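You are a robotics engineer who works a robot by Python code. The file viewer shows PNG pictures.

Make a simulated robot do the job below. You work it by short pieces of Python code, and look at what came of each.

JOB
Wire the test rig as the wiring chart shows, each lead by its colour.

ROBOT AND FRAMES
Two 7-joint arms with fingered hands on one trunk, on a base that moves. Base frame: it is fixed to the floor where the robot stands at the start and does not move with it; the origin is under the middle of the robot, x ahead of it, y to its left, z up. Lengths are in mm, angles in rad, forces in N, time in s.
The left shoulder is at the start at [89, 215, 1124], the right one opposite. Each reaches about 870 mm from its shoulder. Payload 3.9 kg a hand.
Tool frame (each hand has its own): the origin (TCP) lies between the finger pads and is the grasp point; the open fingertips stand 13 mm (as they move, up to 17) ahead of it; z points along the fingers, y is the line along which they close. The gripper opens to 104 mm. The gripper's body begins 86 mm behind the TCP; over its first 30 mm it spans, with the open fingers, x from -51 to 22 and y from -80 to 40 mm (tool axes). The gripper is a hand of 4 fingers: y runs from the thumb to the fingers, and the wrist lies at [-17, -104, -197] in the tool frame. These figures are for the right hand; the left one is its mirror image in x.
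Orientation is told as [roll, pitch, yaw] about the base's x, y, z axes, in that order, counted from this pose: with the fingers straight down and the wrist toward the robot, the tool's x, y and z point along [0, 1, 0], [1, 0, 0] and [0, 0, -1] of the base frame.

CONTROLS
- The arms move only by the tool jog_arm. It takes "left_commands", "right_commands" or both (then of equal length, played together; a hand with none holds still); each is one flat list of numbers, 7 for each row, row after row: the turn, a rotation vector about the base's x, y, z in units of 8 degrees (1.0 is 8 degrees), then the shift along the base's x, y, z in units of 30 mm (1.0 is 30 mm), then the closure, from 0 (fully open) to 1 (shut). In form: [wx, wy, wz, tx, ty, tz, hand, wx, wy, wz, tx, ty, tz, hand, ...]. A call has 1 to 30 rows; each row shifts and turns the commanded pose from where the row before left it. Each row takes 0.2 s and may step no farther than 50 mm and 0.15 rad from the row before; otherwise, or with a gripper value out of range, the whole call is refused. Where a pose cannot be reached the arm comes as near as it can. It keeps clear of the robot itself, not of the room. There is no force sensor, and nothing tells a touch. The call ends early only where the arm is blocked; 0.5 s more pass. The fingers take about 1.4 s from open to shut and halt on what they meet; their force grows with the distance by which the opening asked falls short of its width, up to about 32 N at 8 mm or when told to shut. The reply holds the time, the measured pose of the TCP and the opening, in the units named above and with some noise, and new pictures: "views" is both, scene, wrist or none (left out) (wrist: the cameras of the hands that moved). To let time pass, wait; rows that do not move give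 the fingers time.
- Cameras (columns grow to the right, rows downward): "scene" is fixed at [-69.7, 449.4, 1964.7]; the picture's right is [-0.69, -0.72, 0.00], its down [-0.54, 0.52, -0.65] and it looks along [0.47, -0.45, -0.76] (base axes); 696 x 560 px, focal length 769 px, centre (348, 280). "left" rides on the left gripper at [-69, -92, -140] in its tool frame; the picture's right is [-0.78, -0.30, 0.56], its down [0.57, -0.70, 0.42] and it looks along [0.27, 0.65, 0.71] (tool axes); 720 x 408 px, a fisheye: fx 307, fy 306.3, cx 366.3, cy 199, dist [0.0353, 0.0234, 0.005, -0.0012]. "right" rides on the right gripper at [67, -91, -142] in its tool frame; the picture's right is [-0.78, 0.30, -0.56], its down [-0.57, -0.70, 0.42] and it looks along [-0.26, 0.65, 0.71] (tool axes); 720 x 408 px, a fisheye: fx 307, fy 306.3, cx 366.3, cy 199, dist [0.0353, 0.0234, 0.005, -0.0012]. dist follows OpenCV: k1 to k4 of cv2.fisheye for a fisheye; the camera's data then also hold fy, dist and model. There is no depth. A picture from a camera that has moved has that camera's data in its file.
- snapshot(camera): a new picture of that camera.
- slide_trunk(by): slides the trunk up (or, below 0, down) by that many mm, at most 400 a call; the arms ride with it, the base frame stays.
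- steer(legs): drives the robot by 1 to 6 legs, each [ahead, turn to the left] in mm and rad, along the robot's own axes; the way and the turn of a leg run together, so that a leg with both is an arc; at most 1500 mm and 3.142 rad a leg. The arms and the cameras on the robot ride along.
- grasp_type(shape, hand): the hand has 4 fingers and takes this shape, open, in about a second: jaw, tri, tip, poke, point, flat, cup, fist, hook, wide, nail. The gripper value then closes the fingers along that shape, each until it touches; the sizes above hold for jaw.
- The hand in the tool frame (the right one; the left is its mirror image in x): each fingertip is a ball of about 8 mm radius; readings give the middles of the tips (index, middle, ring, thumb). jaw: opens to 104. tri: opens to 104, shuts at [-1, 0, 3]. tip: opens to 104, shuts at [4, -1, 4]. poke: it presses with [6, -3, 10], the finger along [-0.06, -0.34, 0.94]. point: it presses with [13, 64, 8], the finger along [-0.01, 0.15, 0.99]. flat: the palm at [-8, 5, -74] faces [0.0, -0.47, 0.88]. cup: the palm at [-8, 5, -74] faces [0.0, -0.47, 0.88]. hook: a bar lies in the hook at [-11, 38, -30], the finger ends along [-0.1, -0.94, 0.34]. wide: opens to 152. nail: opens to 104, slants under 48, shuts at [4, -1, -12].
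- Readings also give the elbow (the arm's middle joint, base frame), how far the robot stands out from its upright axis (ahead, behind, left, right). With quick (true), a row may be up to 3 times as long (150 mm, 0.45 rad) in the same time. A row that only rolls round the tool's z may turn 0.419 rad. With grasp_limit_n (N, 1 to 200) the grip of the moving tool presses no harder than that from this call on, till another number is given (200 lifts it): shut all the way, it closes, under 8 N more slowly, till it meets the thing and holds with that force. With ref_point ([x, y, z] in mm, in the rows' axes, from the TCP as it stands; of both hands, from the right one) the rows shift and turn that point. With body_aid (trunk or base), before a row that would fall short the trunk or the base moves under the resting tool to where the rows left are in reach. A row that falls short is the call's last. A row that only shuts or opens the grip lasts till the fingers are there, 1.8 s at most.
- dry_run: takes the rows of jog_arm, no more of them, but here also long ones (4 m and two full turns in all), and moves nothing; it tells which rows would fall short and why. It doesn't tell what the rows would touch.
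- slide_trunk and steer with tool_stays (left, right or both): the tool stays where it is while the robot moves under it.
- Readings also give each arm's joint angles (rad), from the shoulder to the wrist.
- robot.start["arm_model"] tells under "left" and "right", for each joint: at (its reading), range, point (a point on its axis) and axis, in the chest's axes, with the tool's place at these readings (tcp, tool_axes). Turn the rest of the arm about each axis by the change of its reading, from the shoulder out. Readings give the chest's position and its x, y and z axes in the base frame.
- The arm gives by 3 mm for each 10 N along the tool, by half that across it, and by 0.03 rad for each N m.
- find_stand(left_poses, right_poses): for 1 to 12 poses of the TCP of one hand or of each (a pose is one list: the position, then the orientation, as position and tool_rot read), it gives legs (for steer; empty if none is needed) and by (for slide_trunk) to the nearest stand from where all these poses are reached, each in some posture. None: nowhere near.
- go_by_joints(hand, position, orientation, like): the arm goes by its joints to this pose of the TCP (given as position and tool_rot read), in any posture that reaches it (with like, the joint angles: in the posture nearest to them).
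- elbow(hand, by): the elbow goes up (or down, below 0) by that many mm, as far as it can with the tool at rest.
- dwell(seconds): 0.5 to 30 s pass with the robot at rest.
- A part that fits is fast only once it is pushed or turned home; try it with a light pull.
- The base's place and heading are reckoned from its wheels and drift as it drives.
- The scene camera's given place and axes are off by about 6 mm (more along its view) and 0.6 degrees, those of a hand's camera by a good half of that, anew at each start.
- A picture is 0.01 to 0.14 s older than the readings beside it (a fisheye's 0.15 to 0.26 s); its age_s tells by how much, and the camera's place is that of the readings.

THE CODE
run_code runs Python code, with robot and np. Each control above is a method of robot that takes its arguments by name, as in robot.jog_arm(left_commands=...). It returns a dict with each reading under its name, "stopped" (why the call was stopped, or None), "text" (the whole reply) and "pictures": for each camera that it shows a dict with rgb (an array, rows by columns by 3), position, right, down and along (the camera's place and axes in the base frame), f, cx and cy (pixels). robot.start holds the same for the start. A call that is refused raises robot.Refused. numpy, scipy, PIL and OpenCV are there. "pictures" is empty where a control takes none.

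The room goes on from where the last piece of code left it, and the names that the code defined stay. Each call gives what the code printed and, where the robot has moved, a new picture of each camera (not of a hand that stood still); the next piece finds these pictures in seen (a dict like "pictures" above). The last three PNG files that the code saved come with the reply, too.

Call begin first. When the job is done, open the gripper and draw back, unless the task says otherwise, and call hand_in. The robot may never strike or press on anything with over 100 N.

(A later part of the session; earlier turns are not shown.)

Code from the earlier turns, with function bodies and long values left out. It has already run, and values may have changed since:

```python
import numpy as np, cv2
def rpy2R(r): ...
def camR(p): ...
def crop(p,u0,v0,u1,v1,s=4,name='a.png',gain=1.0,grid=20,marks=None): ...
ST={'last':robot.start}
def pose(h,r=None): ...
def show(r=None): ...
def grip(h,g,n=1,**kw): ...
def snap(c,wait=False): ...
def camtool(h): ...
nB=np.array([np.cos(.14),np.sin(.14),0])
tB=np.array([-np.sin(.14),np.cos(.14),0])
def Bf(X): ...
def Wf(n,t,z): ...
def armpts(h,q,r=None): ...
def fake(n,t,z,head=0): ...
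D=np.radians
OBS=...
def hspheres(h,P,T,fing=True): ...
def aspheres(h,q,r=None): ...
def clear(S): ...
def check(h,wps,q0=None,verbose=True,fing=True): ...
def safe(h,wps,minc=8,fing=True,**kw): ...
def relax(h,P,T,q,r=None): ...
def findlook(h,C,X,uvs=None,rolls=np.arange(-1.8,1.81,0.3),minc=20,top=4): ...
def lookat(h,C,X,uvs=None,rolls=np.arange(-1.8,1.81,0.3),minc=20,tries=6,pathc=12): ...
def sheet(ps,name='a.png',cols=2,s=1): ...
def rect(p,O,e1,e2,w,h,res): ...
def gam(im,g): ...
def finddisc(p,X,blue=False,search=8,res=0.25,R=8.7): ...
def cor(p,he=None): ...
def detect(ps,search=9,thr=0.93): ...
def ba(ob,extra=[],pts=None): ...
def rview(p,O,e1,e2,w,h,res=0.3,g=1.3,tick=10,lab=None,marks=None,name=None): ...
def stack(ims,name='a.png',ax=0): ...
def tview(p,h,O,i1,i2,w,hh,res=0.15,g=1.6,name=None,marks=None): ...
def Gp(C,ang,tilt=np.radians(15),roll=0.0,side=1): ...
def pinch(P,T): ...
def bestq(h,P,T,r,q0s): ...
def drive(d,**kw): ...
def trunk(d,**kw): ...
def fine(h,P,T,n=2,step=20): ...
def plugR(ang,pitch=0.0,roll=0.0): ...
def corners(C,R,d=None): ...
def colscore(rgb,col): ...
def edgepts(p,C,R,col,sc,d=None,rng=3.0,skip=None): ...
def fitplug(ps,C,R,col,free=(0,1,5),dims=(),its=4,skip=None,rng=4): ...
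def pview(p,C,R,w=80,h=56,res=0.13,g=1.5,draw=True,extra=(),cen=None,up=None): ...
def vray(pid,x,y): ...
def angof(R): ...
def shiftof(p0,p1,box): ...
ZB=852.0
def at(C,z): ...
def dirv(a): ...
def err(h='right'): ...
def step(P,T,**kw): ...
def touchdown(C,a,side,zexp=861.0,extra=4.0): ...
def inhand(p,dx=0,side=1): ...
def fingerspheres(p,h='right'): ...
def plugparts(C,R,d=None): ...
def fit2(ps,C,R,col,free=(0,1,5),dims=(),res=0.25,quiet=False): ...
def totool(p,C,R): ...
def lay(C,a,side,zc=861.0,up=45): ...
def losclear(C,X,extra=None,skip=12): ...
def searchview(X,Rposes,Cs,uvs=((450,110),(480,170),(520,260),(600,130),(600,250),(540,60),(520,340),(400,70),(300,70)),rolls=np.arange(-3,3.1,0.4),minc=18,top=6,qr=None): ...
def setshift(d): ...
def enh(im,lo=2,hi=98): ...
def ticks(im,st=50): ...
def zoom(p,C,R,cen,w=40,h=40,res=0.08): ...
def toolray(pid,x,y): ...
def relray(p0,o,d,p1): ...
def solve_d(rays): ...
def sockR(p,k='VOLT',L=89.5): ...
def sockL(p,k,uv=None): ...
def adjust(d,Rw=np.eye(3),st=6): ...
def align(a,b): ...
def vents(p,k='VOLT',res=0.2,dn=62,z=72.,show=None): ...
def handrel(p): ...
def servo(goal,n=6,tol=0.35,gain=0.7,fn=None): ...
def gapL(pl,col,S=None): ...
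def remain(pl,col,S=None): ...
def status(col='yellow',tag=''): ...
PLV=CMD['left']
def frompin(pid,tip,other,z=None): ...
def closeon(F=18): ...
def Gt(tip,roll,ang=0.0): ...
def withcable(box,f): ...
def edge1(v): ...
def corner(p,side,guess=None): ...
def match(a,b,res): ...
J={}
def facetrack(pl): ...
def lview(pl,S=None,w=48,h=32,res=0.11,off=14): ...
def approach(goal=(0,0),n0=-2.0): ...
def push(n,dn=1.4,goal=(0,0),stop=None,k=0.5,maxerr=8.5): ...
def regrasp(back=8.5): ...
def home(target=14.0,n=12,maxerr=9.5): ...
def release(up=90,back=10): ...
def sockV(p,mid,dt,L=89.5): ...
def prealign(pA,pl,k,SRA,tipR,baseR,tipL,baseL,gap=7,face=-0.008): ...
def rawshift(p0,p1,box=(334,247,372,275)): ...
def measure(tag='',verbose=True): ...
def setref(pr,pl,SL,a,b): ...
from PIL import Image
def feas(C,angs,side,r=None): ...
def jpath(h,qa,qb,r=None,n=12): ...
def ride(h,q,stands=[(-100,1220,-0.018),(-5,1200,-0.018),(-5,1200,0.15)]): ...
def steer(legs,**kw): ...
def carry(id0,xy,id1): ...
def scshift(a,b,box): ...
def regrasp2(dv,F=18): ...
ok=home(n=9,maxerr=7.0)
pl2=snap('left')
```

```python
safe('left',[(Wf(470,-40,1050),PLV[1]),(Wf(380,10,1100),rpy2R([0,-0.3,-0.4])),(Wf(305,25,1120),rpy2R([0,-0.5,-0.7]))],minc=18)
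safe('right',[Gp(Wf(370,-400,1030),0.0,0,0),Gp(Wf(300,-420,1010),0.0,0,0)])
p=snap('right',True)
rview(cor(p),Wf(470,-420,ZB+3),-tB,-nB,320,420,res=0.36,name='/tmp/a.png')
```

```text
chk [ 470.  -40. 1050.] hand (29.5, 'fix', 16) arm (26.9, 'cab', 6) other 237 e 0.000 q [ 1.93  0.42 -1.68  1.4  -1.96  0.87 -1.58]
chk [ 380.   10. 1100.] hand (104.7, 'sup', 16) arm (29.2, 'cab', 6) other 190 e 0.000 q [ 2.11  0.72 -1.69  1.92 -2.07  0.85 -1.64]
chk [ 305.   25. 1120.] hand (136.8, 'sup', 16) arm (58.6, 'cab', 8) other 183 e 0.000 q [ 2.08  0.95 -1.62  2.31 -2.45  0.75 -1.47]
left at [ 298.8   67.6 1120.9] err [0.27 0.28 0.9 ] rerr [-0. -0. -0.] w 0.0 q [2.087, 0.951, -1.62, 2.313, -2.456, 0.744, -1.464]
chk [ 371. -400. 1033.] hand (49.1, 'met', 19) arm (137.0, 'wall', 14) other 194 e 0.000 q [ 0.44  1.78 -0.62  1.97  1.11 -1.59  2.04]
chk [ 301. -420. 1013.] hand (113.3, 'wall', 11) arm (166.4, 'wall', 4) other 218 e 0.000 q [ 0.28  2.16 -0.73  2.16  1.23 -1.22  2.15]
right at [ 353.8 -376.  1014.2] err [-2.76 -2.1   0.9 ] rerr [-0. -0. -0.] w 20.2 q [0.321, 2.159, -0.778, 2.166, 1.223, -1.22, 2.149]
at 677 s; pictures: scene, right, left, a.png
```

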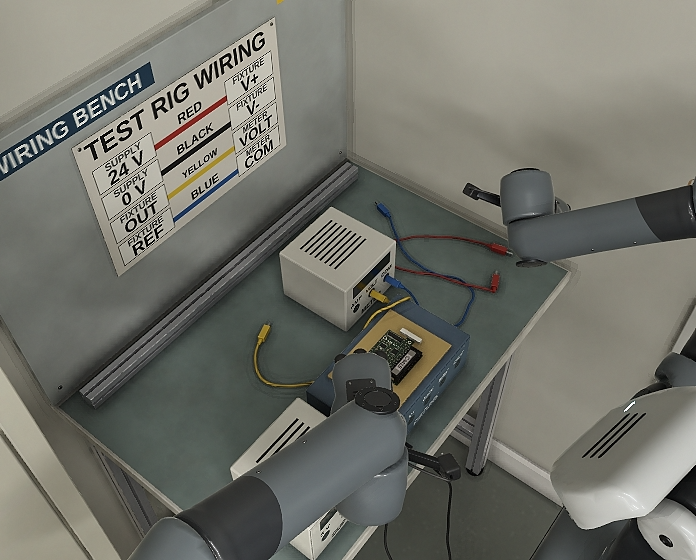

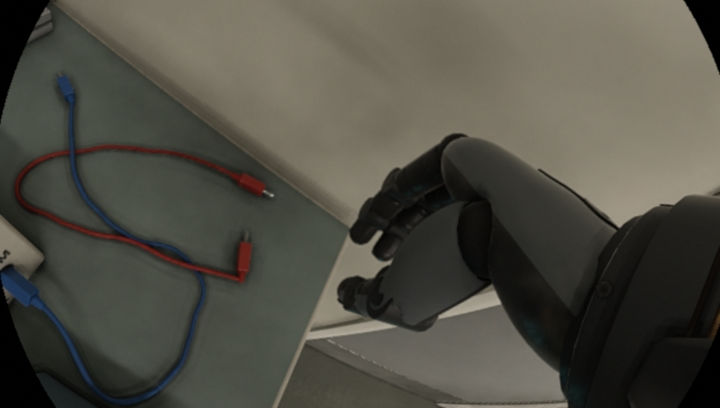

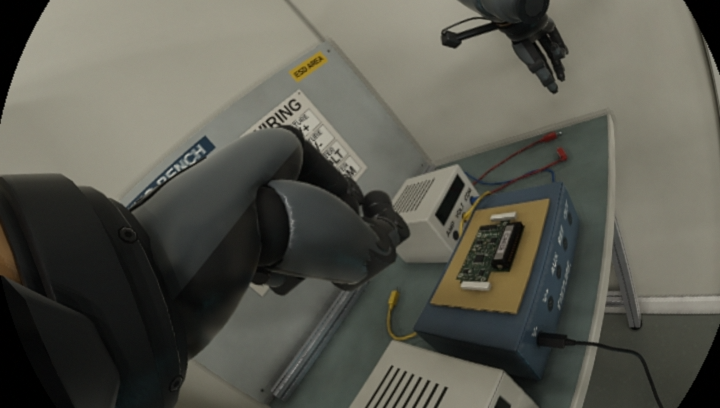

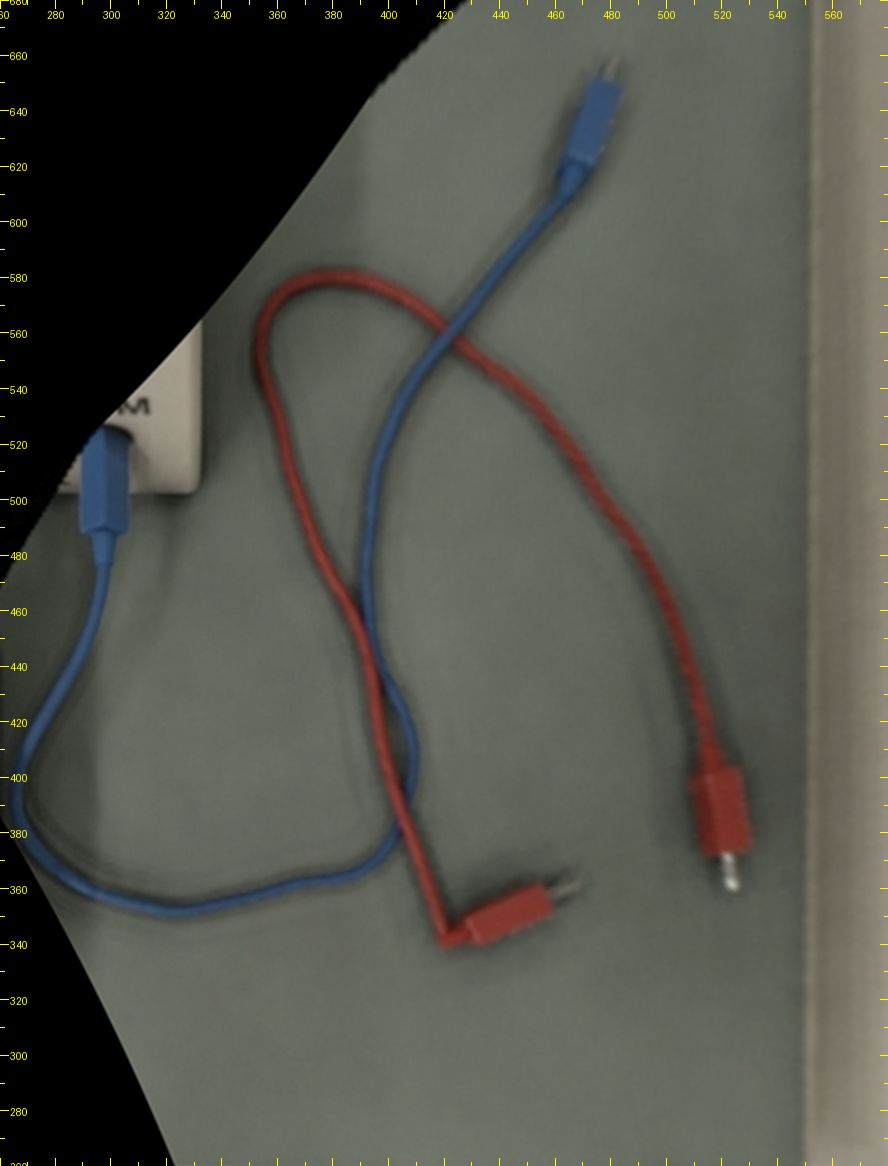

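```python
CA,RA_=fit2([p],Wf(351,-443,ZB+6),plugR(D(-69)),'red')[:2]; a=angof(RA_)
grip('right',0.76)
check('right',[Gp(at(CA,990),D(-35),0,0),Gp(at(CA,915),a,0,0),Gp(at(CA,860),a,0,0),Gp(at(CA,930),a,0,0),Gp(Wf(412,-350,930),a,0,0),Gp(Wf(412,-350,860),a,0,0)],fing=False)
```

```text
fit2 [ 350.8 -440.5  858. ] ang -67.1 pitch 0.0 rms 0.207 {}
right grip 0.76 w 23.1 tips [[9.0, 19.6, 3.9], [-11.6, 19.6, 4.3], [-29.9, -6.6, -54.2], [0.0, -21.6, 3.1]]
chk [ 352. -441.  993.] hand (94.3, 'wall', 6) arm (158.7, 'wall', 4) other 207 e 0.000 q [ 0.53  1.54 -0.68  1.67  1.14 -1.89  2.4 ]
chk [ 351. -441.  918.] hand (66.8, 'bench', 13) arm (119.0, 'met', 14) other 192 e 0.001 q [ 0.68  1.29 -0.83  1.29  1.26 -1.98  2.81]
chk [ 351. -441.  863.] hand (11.8, 'bench', 13) arm (73.7, 'met', 14) other 188 e 0.000 q [ 0.66  1.2  -0.88  1.19  1.21 -1.88  2.79]
chk [ 351. -441.  933.] hand (35.1, 'bench', 13) arm (92.1, 'met', 14) other 190 e 0.000 q [ 0.73  1.34 -0.88  1.31  1.31 -1.98  2.81]
chk [ 412. -351.  933.] hand (50.8, 'met', 15) arm (112.5, 'met', 14) other 173 e 0.015 q [ 1.04  1.18 -1.19  1.24  1.47 -1.98  2.97]
chk [ 412. -351.  863.] hand (7.9, 'met', 1) arm (42.8, 'met', 14) other 169 e 0.007 q [ 0.9   1.06 -1.11  1.13  1.34 -1.9   2.96]
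at 678 s; pictures: scene, right
```

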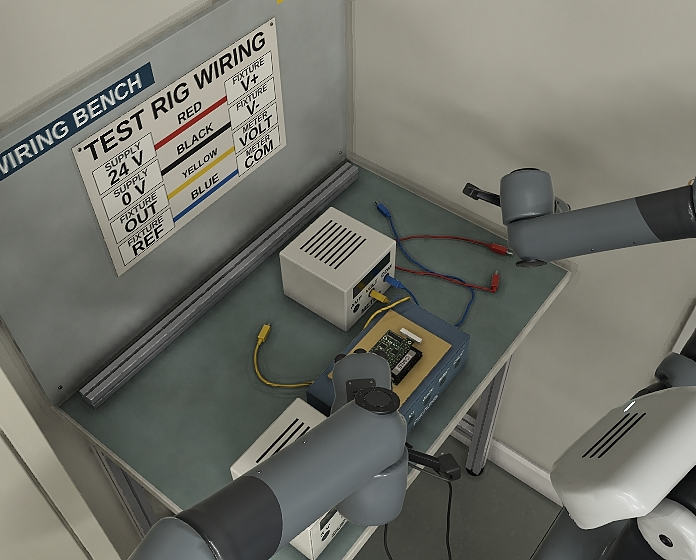

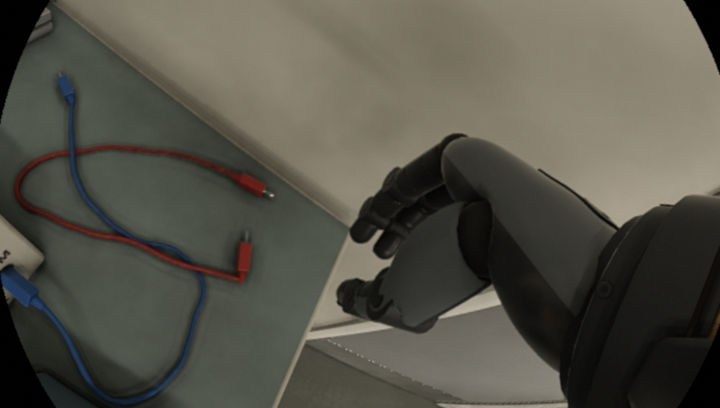

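```python
trunk(60,tool_stays='right')
check('right',[Gp(at(CA,960),D(-35),0,0),Gp(at(CA,912),a,0,0),Gp(at(CA,860),a,0,0),Gp(at(CA,920),a,0,0),Gp(Wf(412,-352,920),D(-55),0,0),Gp(Wf(412,-352,860),D(-55),0,0)],fing=False)
safe('right',[Gp(at(CA,960),D(-35),0,0),Gp(at(CA,912),a,0,0)])
p=snap('right',True)
CA,RA_=fit2([p],CA,RA_,'red')[:2]
stack([pview(p,CA,RA_)],'/tmp/a.png')
```

```text
base [-103.72  156.2  1279.8 ] R [ 298.51 -421.48 1012.4 ] L [ 304.77   25.72 1180.6 ]
chk [ 352. -441.  963.] hand (94.3, 'wall', 6) arm (156.2, 'wall', 4) other 204 e 0.000 q [ 0.48  1.42 -0.77  1.59  1.04 -1.76  2.45]
chk [ 351. -441.  915.] hand (63.8, 'bench', 13) arm (116.4, 'met', 14) other 187 e 0.000 q [ 0.6   1.15 -0.77  1.17  1.13 -1.91  2.77]
chk [ 351. -441.  863.] hand (11.8, 'bench', 13) arm (73.7, 'met', 14) other 181 e 0.000 q [ 0.61  1.05 -0.83  1.02  1.08 -1.81  2.74]
chk [ 351. -441.  923.] hand (31.8, 'bench', 13) arm (89.4, 'met', 14) other 184 e 0.000 q [ 0.6   1.17 -0.76  1.19  1.13 -1.93  2.78]
chk [ 413. -353.  923.] hand (51.4, 'met', 15) arm (103.5, 'met', 14) other 175 e 0.000 q [ 0.72  1.03 -0.85  1.25  1.05 -1.98  2.78]
chk [ 413. -353.  863.] hand (11.8, 'bench', 13) arm (44.0, 'met', 14) other 169 e 0.000 q [ 0.72  0.92 -0.91  1.09  1.01 -1.85  2.75]
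chk [ 352. -441.  963.] hand (94.3, 'wall', 6) arm (156.2, 'wall', 4) other 204 e 0.000 q [ 0.48  1.42 -0.77  1.59  1.04 -1.76  2.45]
chk [ 351. -441.  915.] hand (50.0, 'bench', 20) arm (116.4, 'met', 14) other 187 e 0.000 q [ 0.6   1.15 -0.77  1.17  1.13 -1.91  2.77]
right at [ 410.1 -389.4  914.9] err [ 0.77 -1.37 -0.4 ] rerr [ 0. -0. -0.] w 23.2 q [0.611, 1.154, -0.78, 1.161, 1.129, -1.909, 2.77]
fit2 [ 352.9 -440.5  858. ] ang -64.5 pitch 0.0 rms 0.132 {}
at 683 s; pictures: scene, right, left, a.png
```

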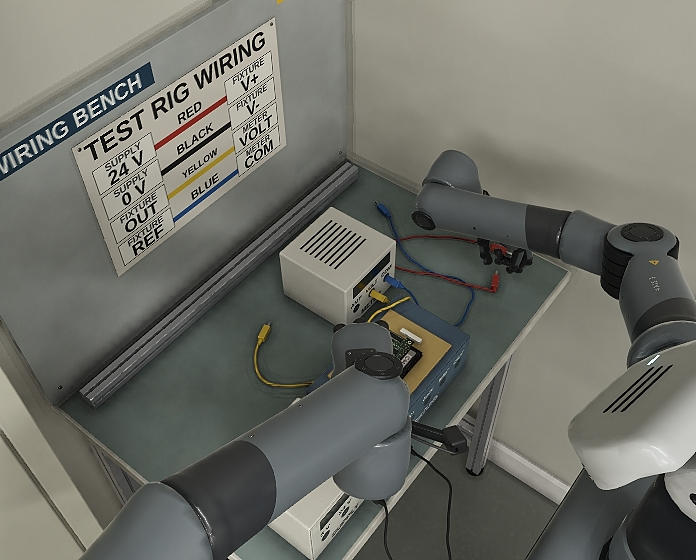

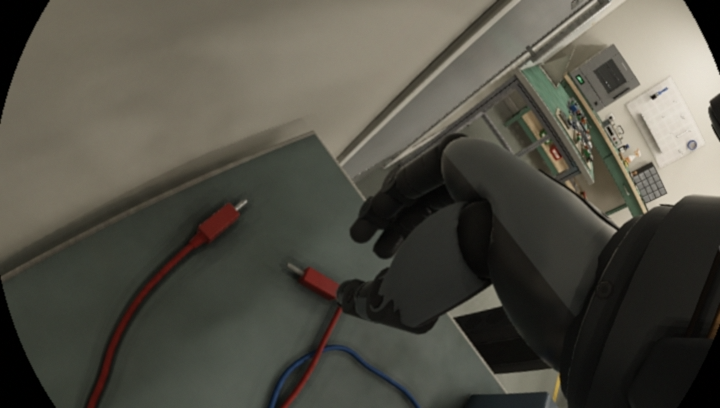

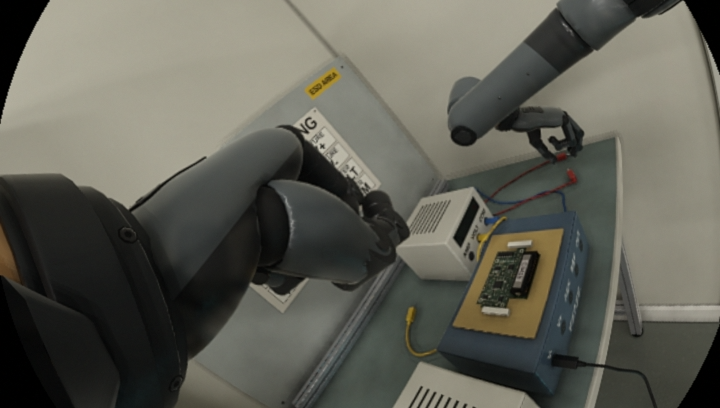

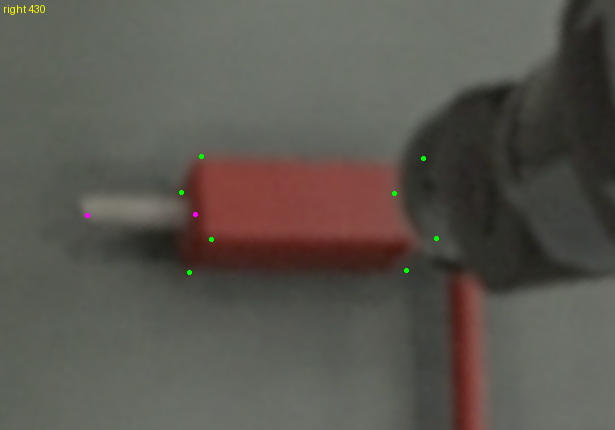

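```python
a=D(-66); C=CA+0.3*dirv(a)
touchdown(C-1.9*dirv(a),a,1,860)
p=snap('right',True); i1=pview(p,*inhand(p,1.8,1))
closeon()
p=snap('right',True); stack([i1,pview(p,*inhand(p,1.8,1))],'/tmp/a.png',1)
```

```text
off [ 0.1 -0.4  0.7] log [(3.0, 0.4), (1.5, -0.2), (0.0, 0.2), (-1.5, 0.9), (-3.0, 2.4)] contact z 859.4
right grip 1.0 w 6.6 tips [[7.6, 12.7, 3.7], [-11.2, 8.4, 3.4], [-30.2, -6.7, -56.3], [-0.1, -13.3, 3.2]]
right grip 1.0 w 5.1 tips [[7.8, 12.0, 4.0], [-11.2, 8.4, 3.4], [-30.0, -5.0, -64.1], [0.0, -12.0, 3.5]]
at 695 s; pictures: scene, right, a.png
```

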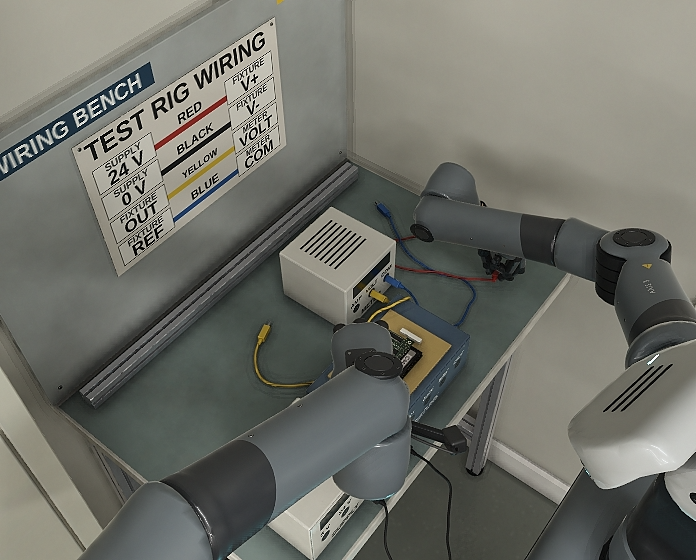

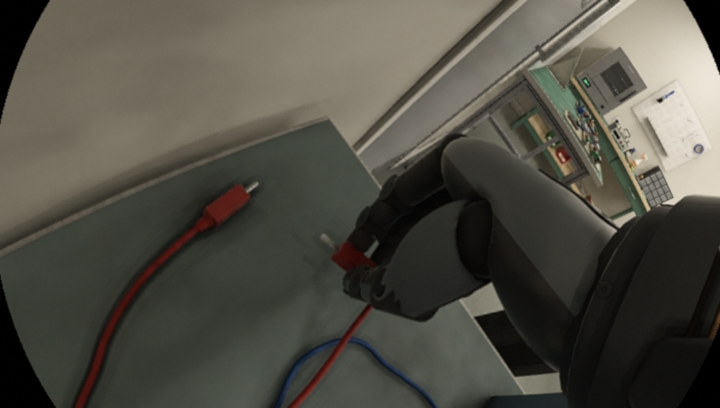

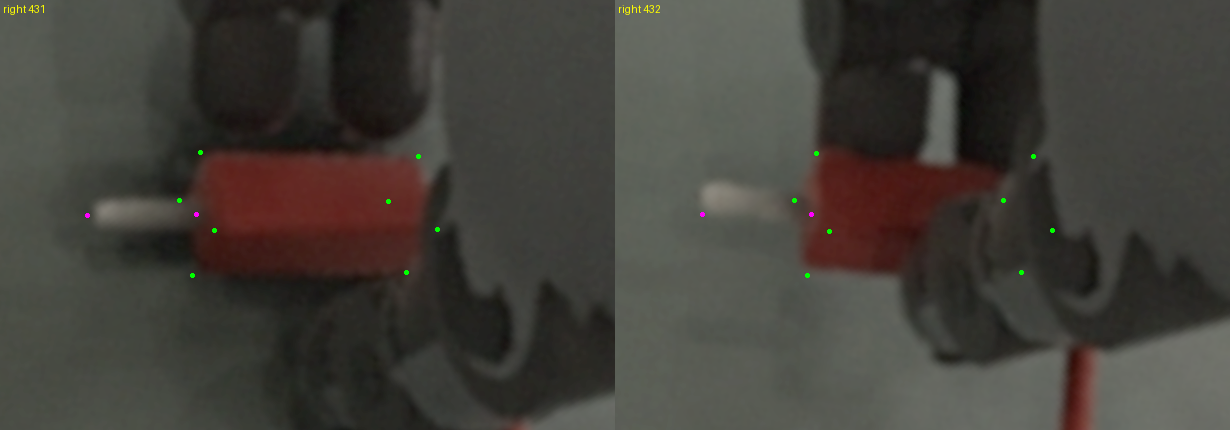

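```python
safe('right',[Gp(Wf(358,-425,915),D(-60),0,0),Gp(Wf(375,-355,910),D(-50),0,0),Gp(Wf(410,-350,885),D(-48),0,0)],step=15,minc=5)
p=snap('right',True)
```

```text
chk [ 358. -426.  918.] hand (40.2, 'bench', 19) arm (103.3, 'met', 14) other 187 e 0.000 q [ 0.59  1.18 -0.8   1.28  1.11 -1.89  2.74]
chk [ 376. -356.  913.] hand (48.3, 'bench', 19) arm (104.2, 'met', 14) other 188 e 0.000 q [ 0.59  1.15 -0.83  1.48  1.07 -1.93  2.79]
chk [ 411. -351.  888.] hand (23.3, 'bench', 19) arm (70.7, 'met', 14) other 176 e 0.000 q [ 0.69  1.02 -0.91  1.26  1.   -1.87  2.71]
right at [ 455.4 -289.9  887.8] err [-0.12  0.04 -0.5 ] rerr [-0. -0.  0.] w 5.1 q [0.691, 1.019, -0.915, 1.265, 0.998, -1.869, 2.71]
at 698 s; pictures: scene, right
```

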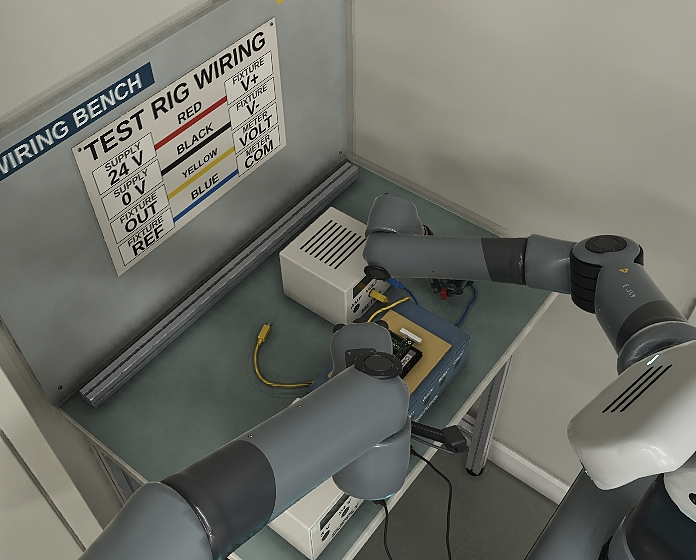

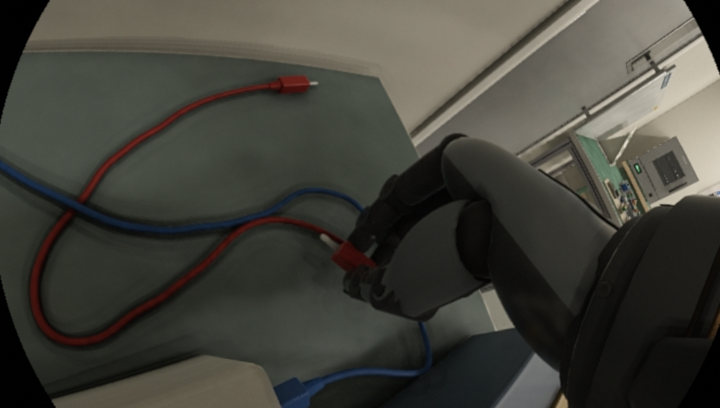

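```python
rview(cor(p),Wf(450,-370,ZB+3),-tB,-nB,240,260,res=0.28,name='/tmp/a.png')
ps=snap('scene'); crop(ps,400,250,490,330,s=10,name='/tmp/b.png')
```

```text
at 698 s; pictures: a.png, b.png
```

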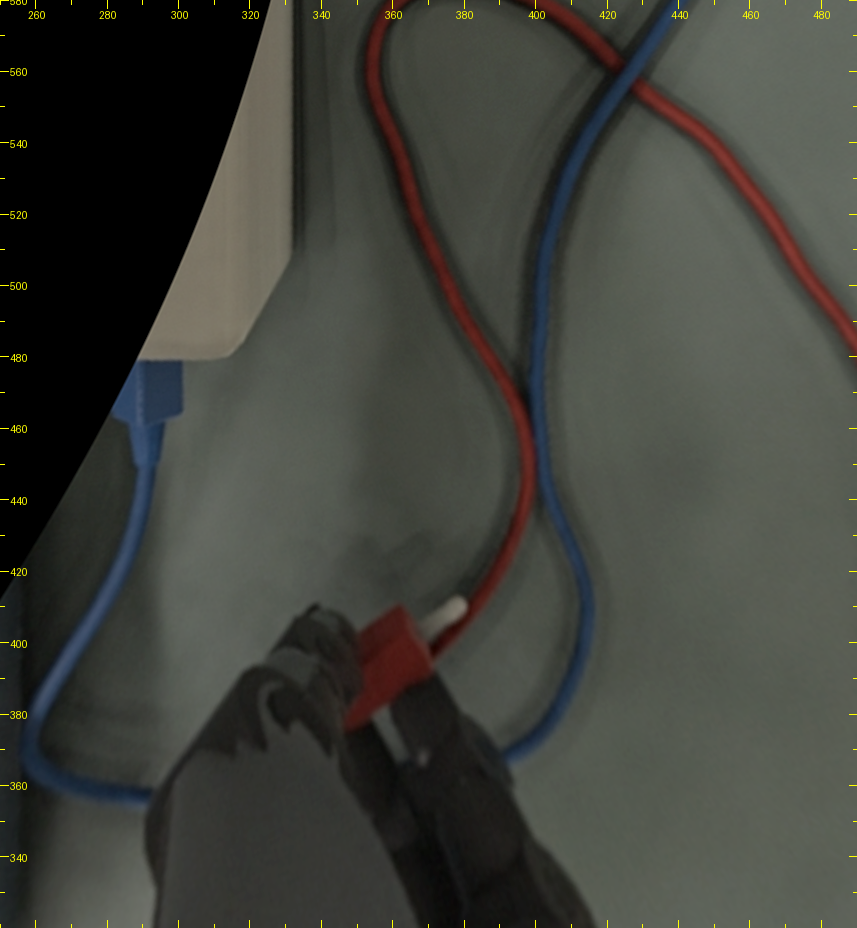

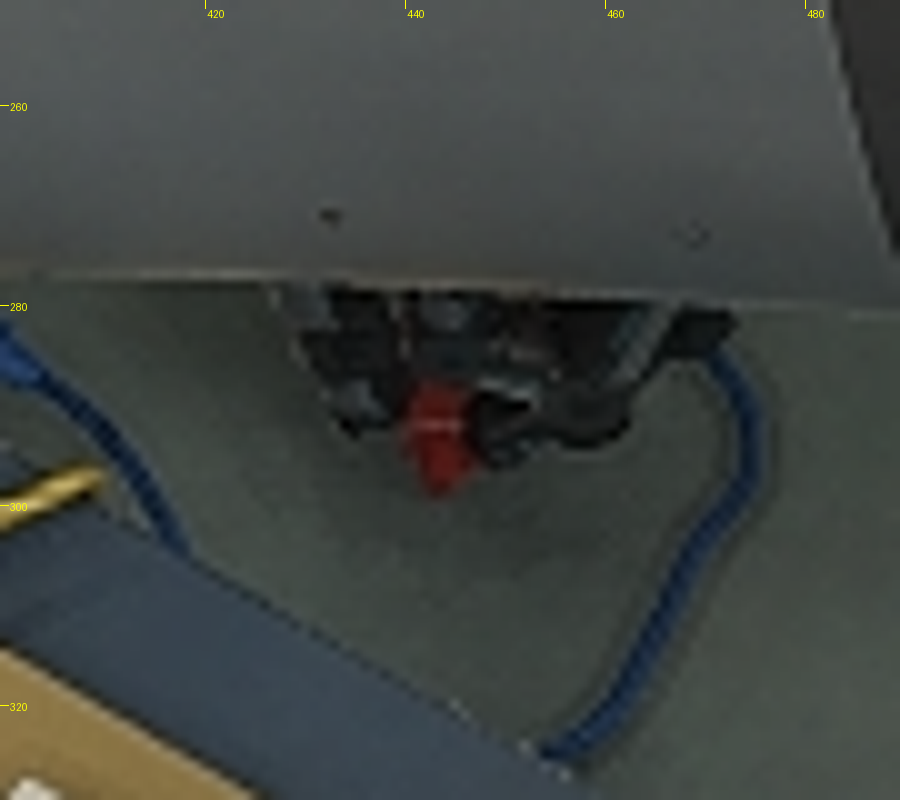

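```python
safe('right',[Gp(Wf(408,-346,885),D(-10),0,0),Gp(Wf(408,-336,880),D(28),0,0)],step=15,minc=5)
p=snap('right',True)
rview(cor(p),Wf(430,-370,ZB+3),-tB,-nB,200,200,res=0.25,name='/tmp/a.png')
```

```text
chk [ 409. -346.  888.] hand (23.3, 'bench', 19) arm (72.4, 'met', 14) other 177 e 0.000 q [ 0.58  1.24 -1.01  1.62  0.79 -1.59  2.34]
chk [ 409. -336.  883.] hand (18.3, 'bench', 19) arm (77.7, 'pcb2', 14) other 194 e 0.000 q [ 0.47  1.44 -1.08  1.82  0.57 -1.15  1.98]
right at [ 451.  -276.3  884.8] err [-0.62 -1.05  1.5 ] rerr [-0.   -0.01  0.01] w 5.1 q [0.478, 1.454, -1.093, 1.834, 0.571, -1.14, 1.99]
at 702 s; pictures: scene, right, a.png
```

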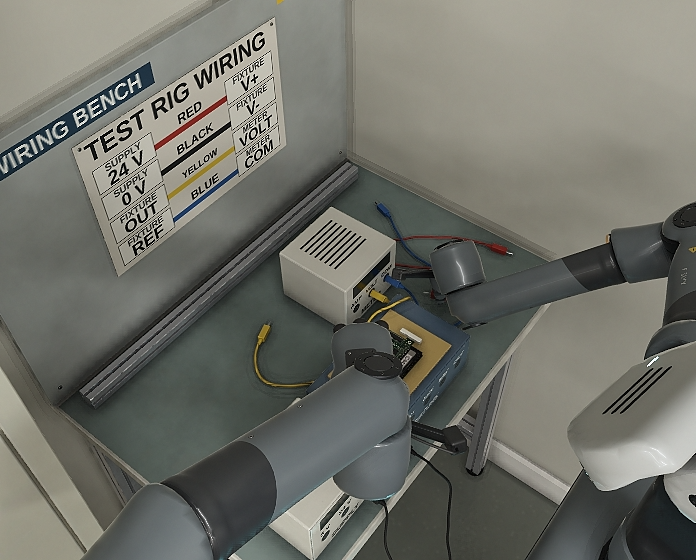

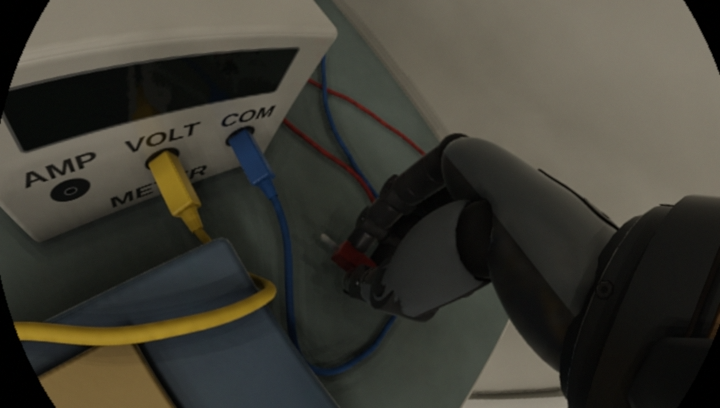

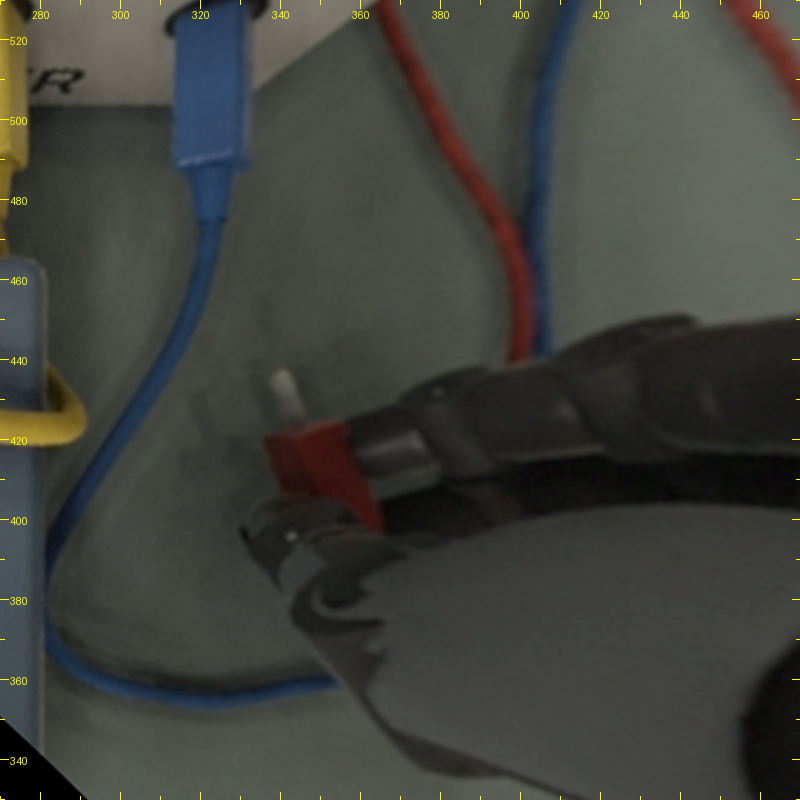

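```python
lay(Wf(408,-337,860),D(28),1,zc=860.0,up=60)
safe('right',[Gp(Wf(380,-370,990),D(10),0,0),Gp(Wf(310,-420,1010),0.0,0,0)])
p=snap('right',True)
rview(cor(p),Wf(470,-420,ZB+3),-tB,-nB,320,420,res=0.36,name='/tmp/a.png')
```

```text
laid at 858.5
right grip 1.0 w 6.1 tips [[7.8, 12.0, 4.0], [-11.0, 10.1, 4.1], [-30.0, -5.0, -64.1], [0.2, -12.9, 2.9]]
right grip 0.75 w 32.6 tips [[9.1, 25.5, 4.4], [-11.3, 22.0, 3.0], [-29.9, -7.6, -53.5], [0.3, -26.5, 3.2]]
chk [ 381. -370.  993.] hand (60.3, 'fix', 16) arm (131.6, 'pcb2', 14) other 193 e 0.000 q [ 0.52  1.67 -0.94  1.99  0.89 -1.39  2.08]
chk [ 311. -420. 1013.] hand (113.3, 'wall', 11) arm (159.3, 'wall', 4) other 208 e 0.000 q [ 0.43  1.95 -0.95  2.09  1.05 -1.27  2.2 ]
right at [ 365.9 -372.5 1015.5] err [-0.57  0.01  2.2 ] rerr [-0. -0.  0.] w 26.8 q [0.408, 1.953, -0.944, 2.101, 1.03, -1.26, 2.22]
at 712 s; pictures: scene, right, a.png
```

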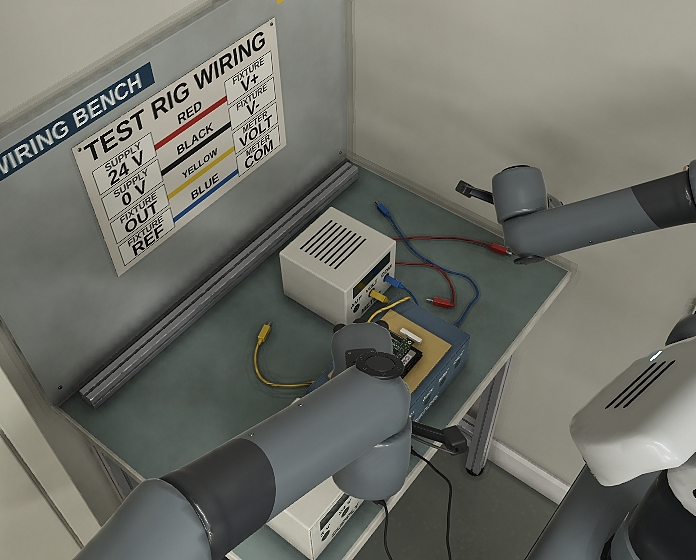

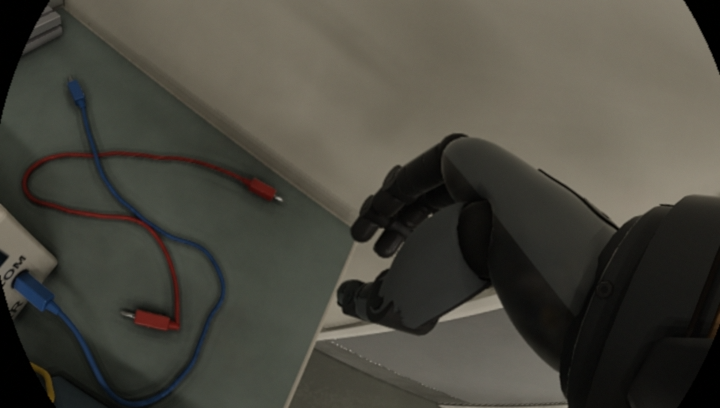

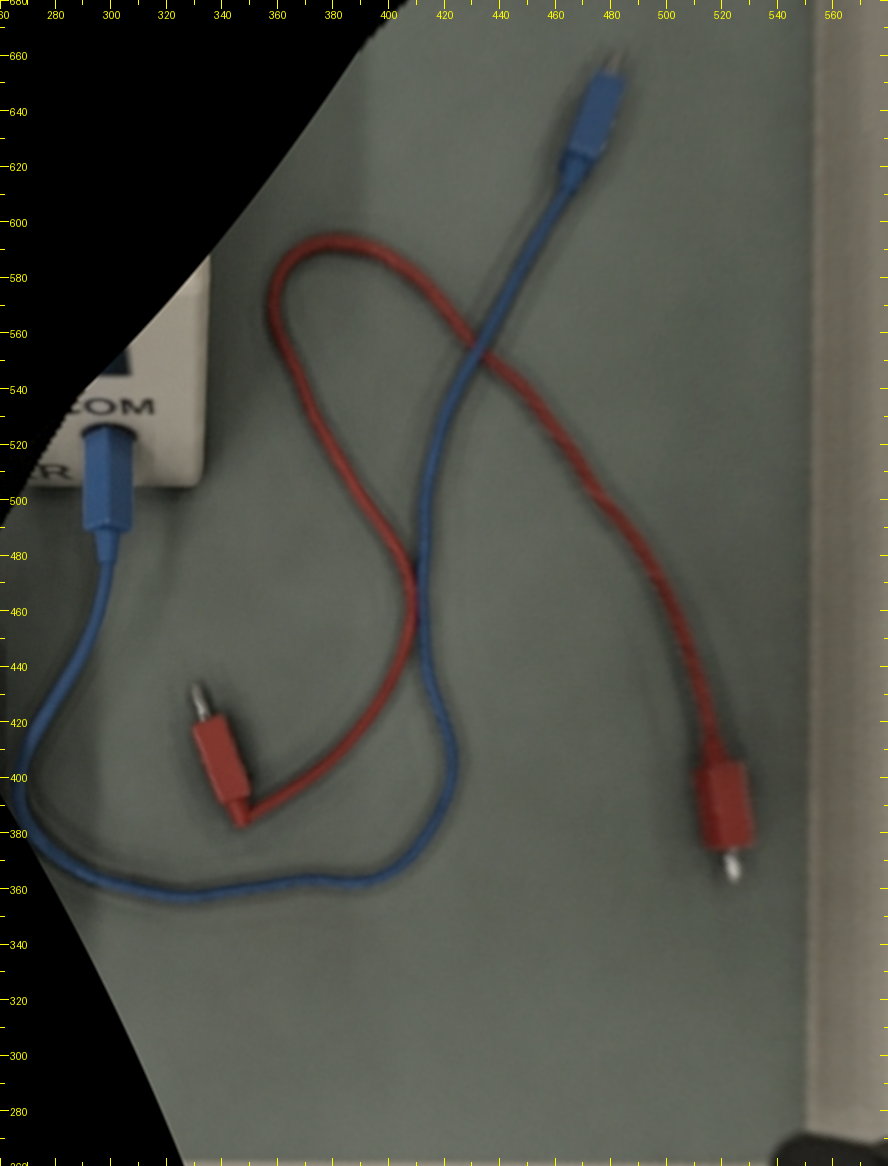

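```python
CQ,RQ=fit2([p],Wf(636,-473,ZB+6),plugR(D(-19)),'blue')[:2]
ql=np.array(ST['last']['left_joint angles']); qr=np.array([1.1,1.2,-1.7,0.7,1.5,-1.25,1.95])
for n,t,z,hd in [(-55,160,1280,0.13),(-10,168,1280,0.27),(-10,168,1170,0.27),(-10,168,1140,0.27),(-5,168,1160,0.30)]:
    r0=fake(n,t,z,hd); pts,P,T=armpts('left',ql,r0); print(Bf(P).round(0),Bf(pts[3]).round(0),clear(aspheres('left',ql,r0)),clear(hspheres('left',P,T)))
    for zz in (860,920):
        print('   Q',bestq('right',*Gp(at(CQ,zz),angof(RQ),0,0,1),r0,[qr]))
```

```text
fit2 [ 631.1 -471.2  858. ] ang -22.1 pitch 0.0 rms 0.094 {}
[ 369.   89. 1175.] [ 207.  520. 1467.] (65.6, 'cab', 9) (113.4, 'cab', 0)
   Q None
   Q None
[ 419.  157. 1175.] [ 199.  561. 1467.] (51.5, 'cab', 12) (55.6, 'cab', 0)
   Q None
   Q None
[ 419.  157. 1065.] [ 199.  561. 1357.] (51.5, 'cab', 12) (55.6, 'cab', 0)
   Q (np.float64(0.5670083921615274), array([ 1.08,  1.24, -1.79,  0.6 ,  1.58, -1.28,  1.91]))
   Q (np.float64(0.659968128086124), array([ 1.25,  1.38, -1.88,  0.77,  1.56, -1.35,  1.92]))
[ 419.  157. 1035.] [ 199.  561. 1327.] (51.5, 'cab', 12) (55.6, 'cab', 0)
   Q (np.float64(0.6713232439220618), array([ 1.15,  1.32, -1.8 ,  0.71,  1.54, -1.32,  1.93]))
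   Q (np.float64(0.6115976455304752), array([ 1.31,  1.42, -1.89,  0.8 ,  1.54, -1.4 ,  1.91]))
[ 424.  170. 1055.] [ 192.  567. 1347.] (50.8, 'cab', 13) (48.6, 'cab', 0)
   Q (np.float64(0.7247710374433657), array([ 1.09,  1.37, -1.81,  0.76,  1.56, -1.27,  1.96]))
   Q (np.float64(0.6551948422351086), array([ 1.26,  1.48, -1.89,  0.87,  1.55, -1.35,  1.95]))
at 712 s; pictures: none, as the robot has not moved
```

```python
safe('left',[(Wf(300,10,1200),rpy2R([0,-0.5,-0.7]))])
safe('right',[Gp(Wf(480,-440,1020),D(-10),0,0)])
steer([[95,0.29]],tool_stays='right')
trunk(-115,tool_stays='right')
show()
ql=np.array(ST['last']['left_joint angles']); print(clear(aspheres('left',ql)),clear(hspheres('left',*pose('left'))))
```

```text
chk [ 300.   10. 1200.] hand (184.8, 'cab', 0) arm (83.7, 'cab', 9) other 200 e 0.000 q [ 2.13  0.91 -1.6   2.27 -2.38  0.75 -1.48]
left at [ 294.6   51.4 1201.5] err [-1.07 -0.37  1.5 ] rerr [0.01 0.   0.  ] w 0.0 q [2.138, 0.913, -1.599, 2.265, -2.36, 0.744, -1.497]
chk [ 481. -440. 1023.] hand (93.8, 'wall', 17) arm (157.7, 'wall', 4) other 165 e 0.000 q [ 0.86  1.23 -0.96  1.24  0.88 -1.62  1.94]
right at [ 536. -369. 1027.] err [-1.6  -0.25  3.7 ] rerr [ 0.   -0.    0.01] w 26.8 q [0.841, 1.234, -0.935, 1.26, 0.867, -1.627, 1.937]
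None
base [  -9.53  168.88 1287.  ] [-35.2, 171.6, 0.42] R [ 481.75 -438.31 1024.6 ] L [ 419.89  146.74 1201.2 ]
base [  -9.54  169.49 1174.  ] R [ 481.86 -438.94 1025.4 ] L [ 419.84  146.45 1085.5 ]
left [395.3, 203.6, 1085.5] [0.001, -0.492, -0.402] w 0.0 fist q [2.122, 0.904, -1.593, 2.267, -2.375, 0.757, -1.489] elb [119.8, 571.5, 1372.8]
right [538.4, -367.4, 1025.4] [0.005, -0.002, -1.598] w 26.8 tri q [0.36, 2.334, -0.981, 1.859, 1.553, -1.187, 2.025] elb [198.4, -221.8, 1357.7]
t 721.2 base [-35.2, 171.6, 0.42] chest [-33.1, 166.5, 1174.0]
(52.0, 'cab', 12) (65.7, 'cab', 0)
at 721 s; pictures: scene, right, left
```

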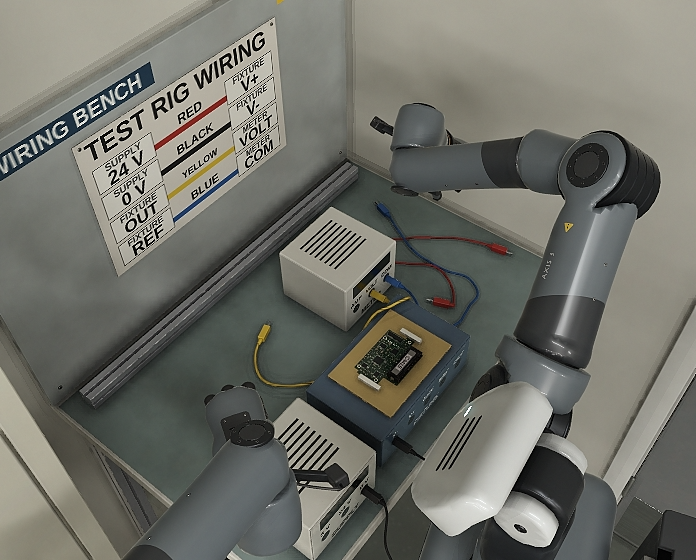

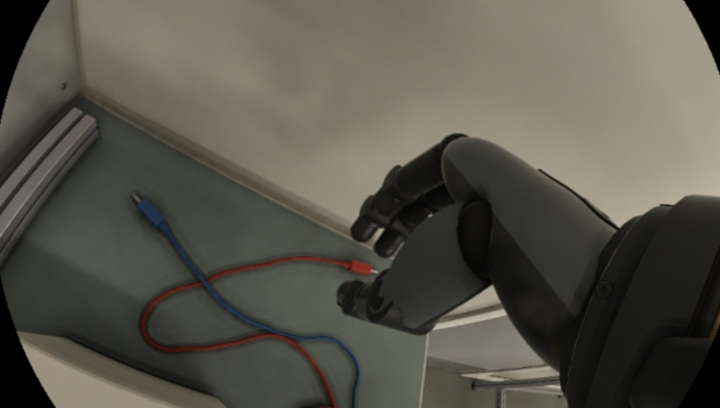

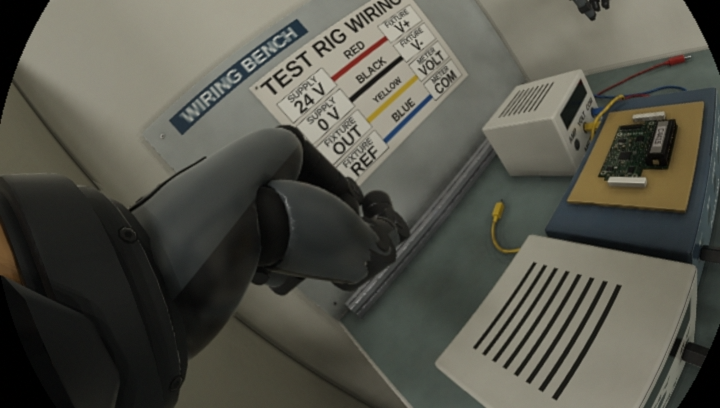

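```python
OBS['back']=([OBS['back'][0][0]+20]+list(OBS['back'][0][1:]),OBS['back'][1]) if OBS['back'][0][0]<780 else OBS['back']
grip('right',0.76)
safe('right',[Gp(at(CQ,975)-30*nB+10*tB,D(-15),0,0)])
p=snap('right',True); CQ,RQ=fit2([p],CQ+3*nB,RQ,'blue')[:2]; a=angof(RQ)
safe('right',[Gp(at(CQ,915),a,0,0)])
p=snap('right',True); CQ,RQ=fit2([p],CQ,RQ,'blue')[:2]
stack([pview(p,CQ,RQ)],'/tmp/a.png')
check('right',[Gp(at(CQ,857),a,0,0)],fing=False)
```

```text
right grip 0.76 w 26.8 tips [[9.1, 20.0, 3.7], [-10.8, 20.9, 4.1], [-30.1, -7.3, -54.3], [0.5, -21.3, 2.9]]
chk [ 602. -461.  978.] hand (72.2, 'wall', 17) arm (126.5, 'back', 14) other 192 e 0.000 q [ 0.53  1.62 -0.72  1.18  1.11 -1.59  1.88]
right at [ 658.8 -372.7  979.4] err [-1.72  0.24  1.1 ] rerr [ 0.  0. -0.] w 26.4 q [0.529, 1.62, -0.728, 1.183, 1.114, -1.588, 1.881]
fit2 [ 637.2 -470.8  858. ] ang -22.0 pitch 0.0 rms 0.096 {}
chk [ 638. -471.  918.] hand (31.0, 'back', 7) arm (77.9, 'back', 14) other 167 e 0.001 q [ 0.83  1.24 -0.88  0.59  0.93 -1.52  1.79]
right at [ 696.9 -375.2  921.5] err [-0.65  2.3   3.2 ] rerr [ 0. -0.  0.] w 26.4 q [0.81, 1.255, -0.866, 0.632, 0.927, -1.534, 1.805]
fit2 [ 637.4 -470.7  858. ] ang -19.1 pitch 0.0 rms 0.105 {}
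chk [ 638. -471.  860.] hand (8.8, 'bench', 13) arm (47.4, 'met', 14) other 153 e 0.004 q [ 0.99  1.12 -1.61  0.36  1.49 -1.29  1.8 ]
at 726 s; pictures: scene, right, a.png
```

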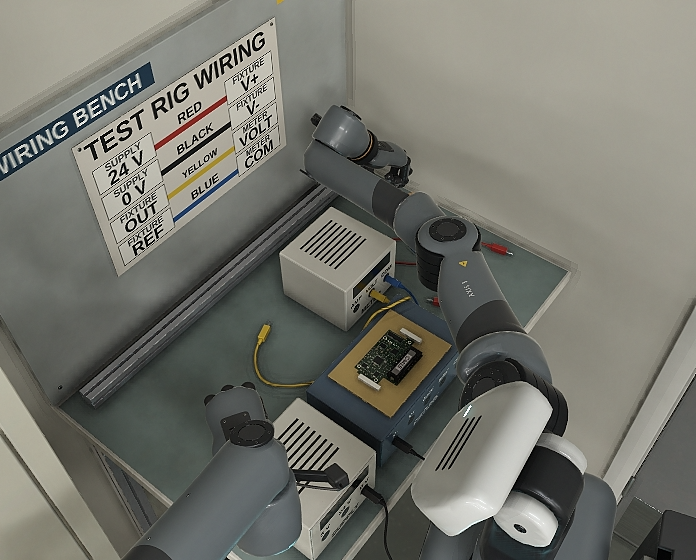

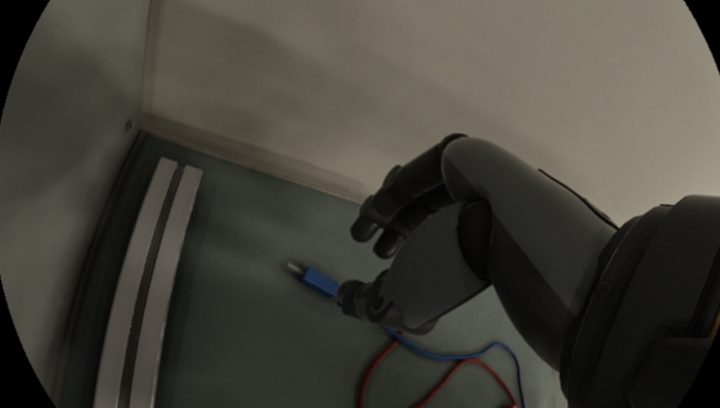

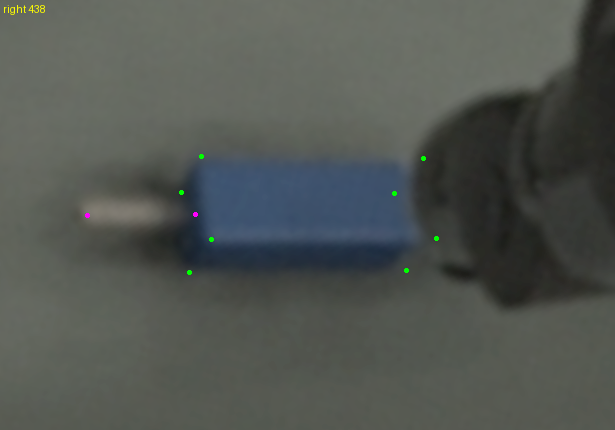

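```python
trunk(-45,tool_stays='right')
print(clear(hspheres('left',*pose('left'))))
p=snap('right',True); CQ,RQ=fit2([p],CQ,RQ,'blue')[:2]
a=D(-19.5); c=check('right',[Gp(at(CQ,857)-1.9*dirv(a),a,0,0)],fing=False)
if c[0,3]<0.002:
    touchdown(CQ+0.6*dirv(a)-1.9*dirv(a),a,1,860)
    p=snap('right',True); stack([pview(p,*inhand(p,1.8,1))],'/tmp/a.png')
```

```text
base [ -10.07  169.36 1128.1 ] R [ 638.77 -469.23  920.8 ] L [ 421.03  146.99 1042.4 ]
(64.3, 'cab', 0)
fit2 [ 637.3 -470.5  858. ] ang -19.0 pitch 0.0 rms 0.099 {}
chk [ 636. -470.  860.] hand (8.8, 'bench', 13) arm (42.1, 'met', 13) other 171 e 0.000 q [ 0.76  1.27 -0.86  0.68  0.94 -1.5   1.8 ]
off [-0.2 -0.1  0.1] log [(3.0, -0.4), (1.5, -0.6), (0.0, 0.6), (-1.5, 1.3), (-3.0, 3.2)] contact z 860.2
at 735 s; pictures: scene, right, left, a.png
```

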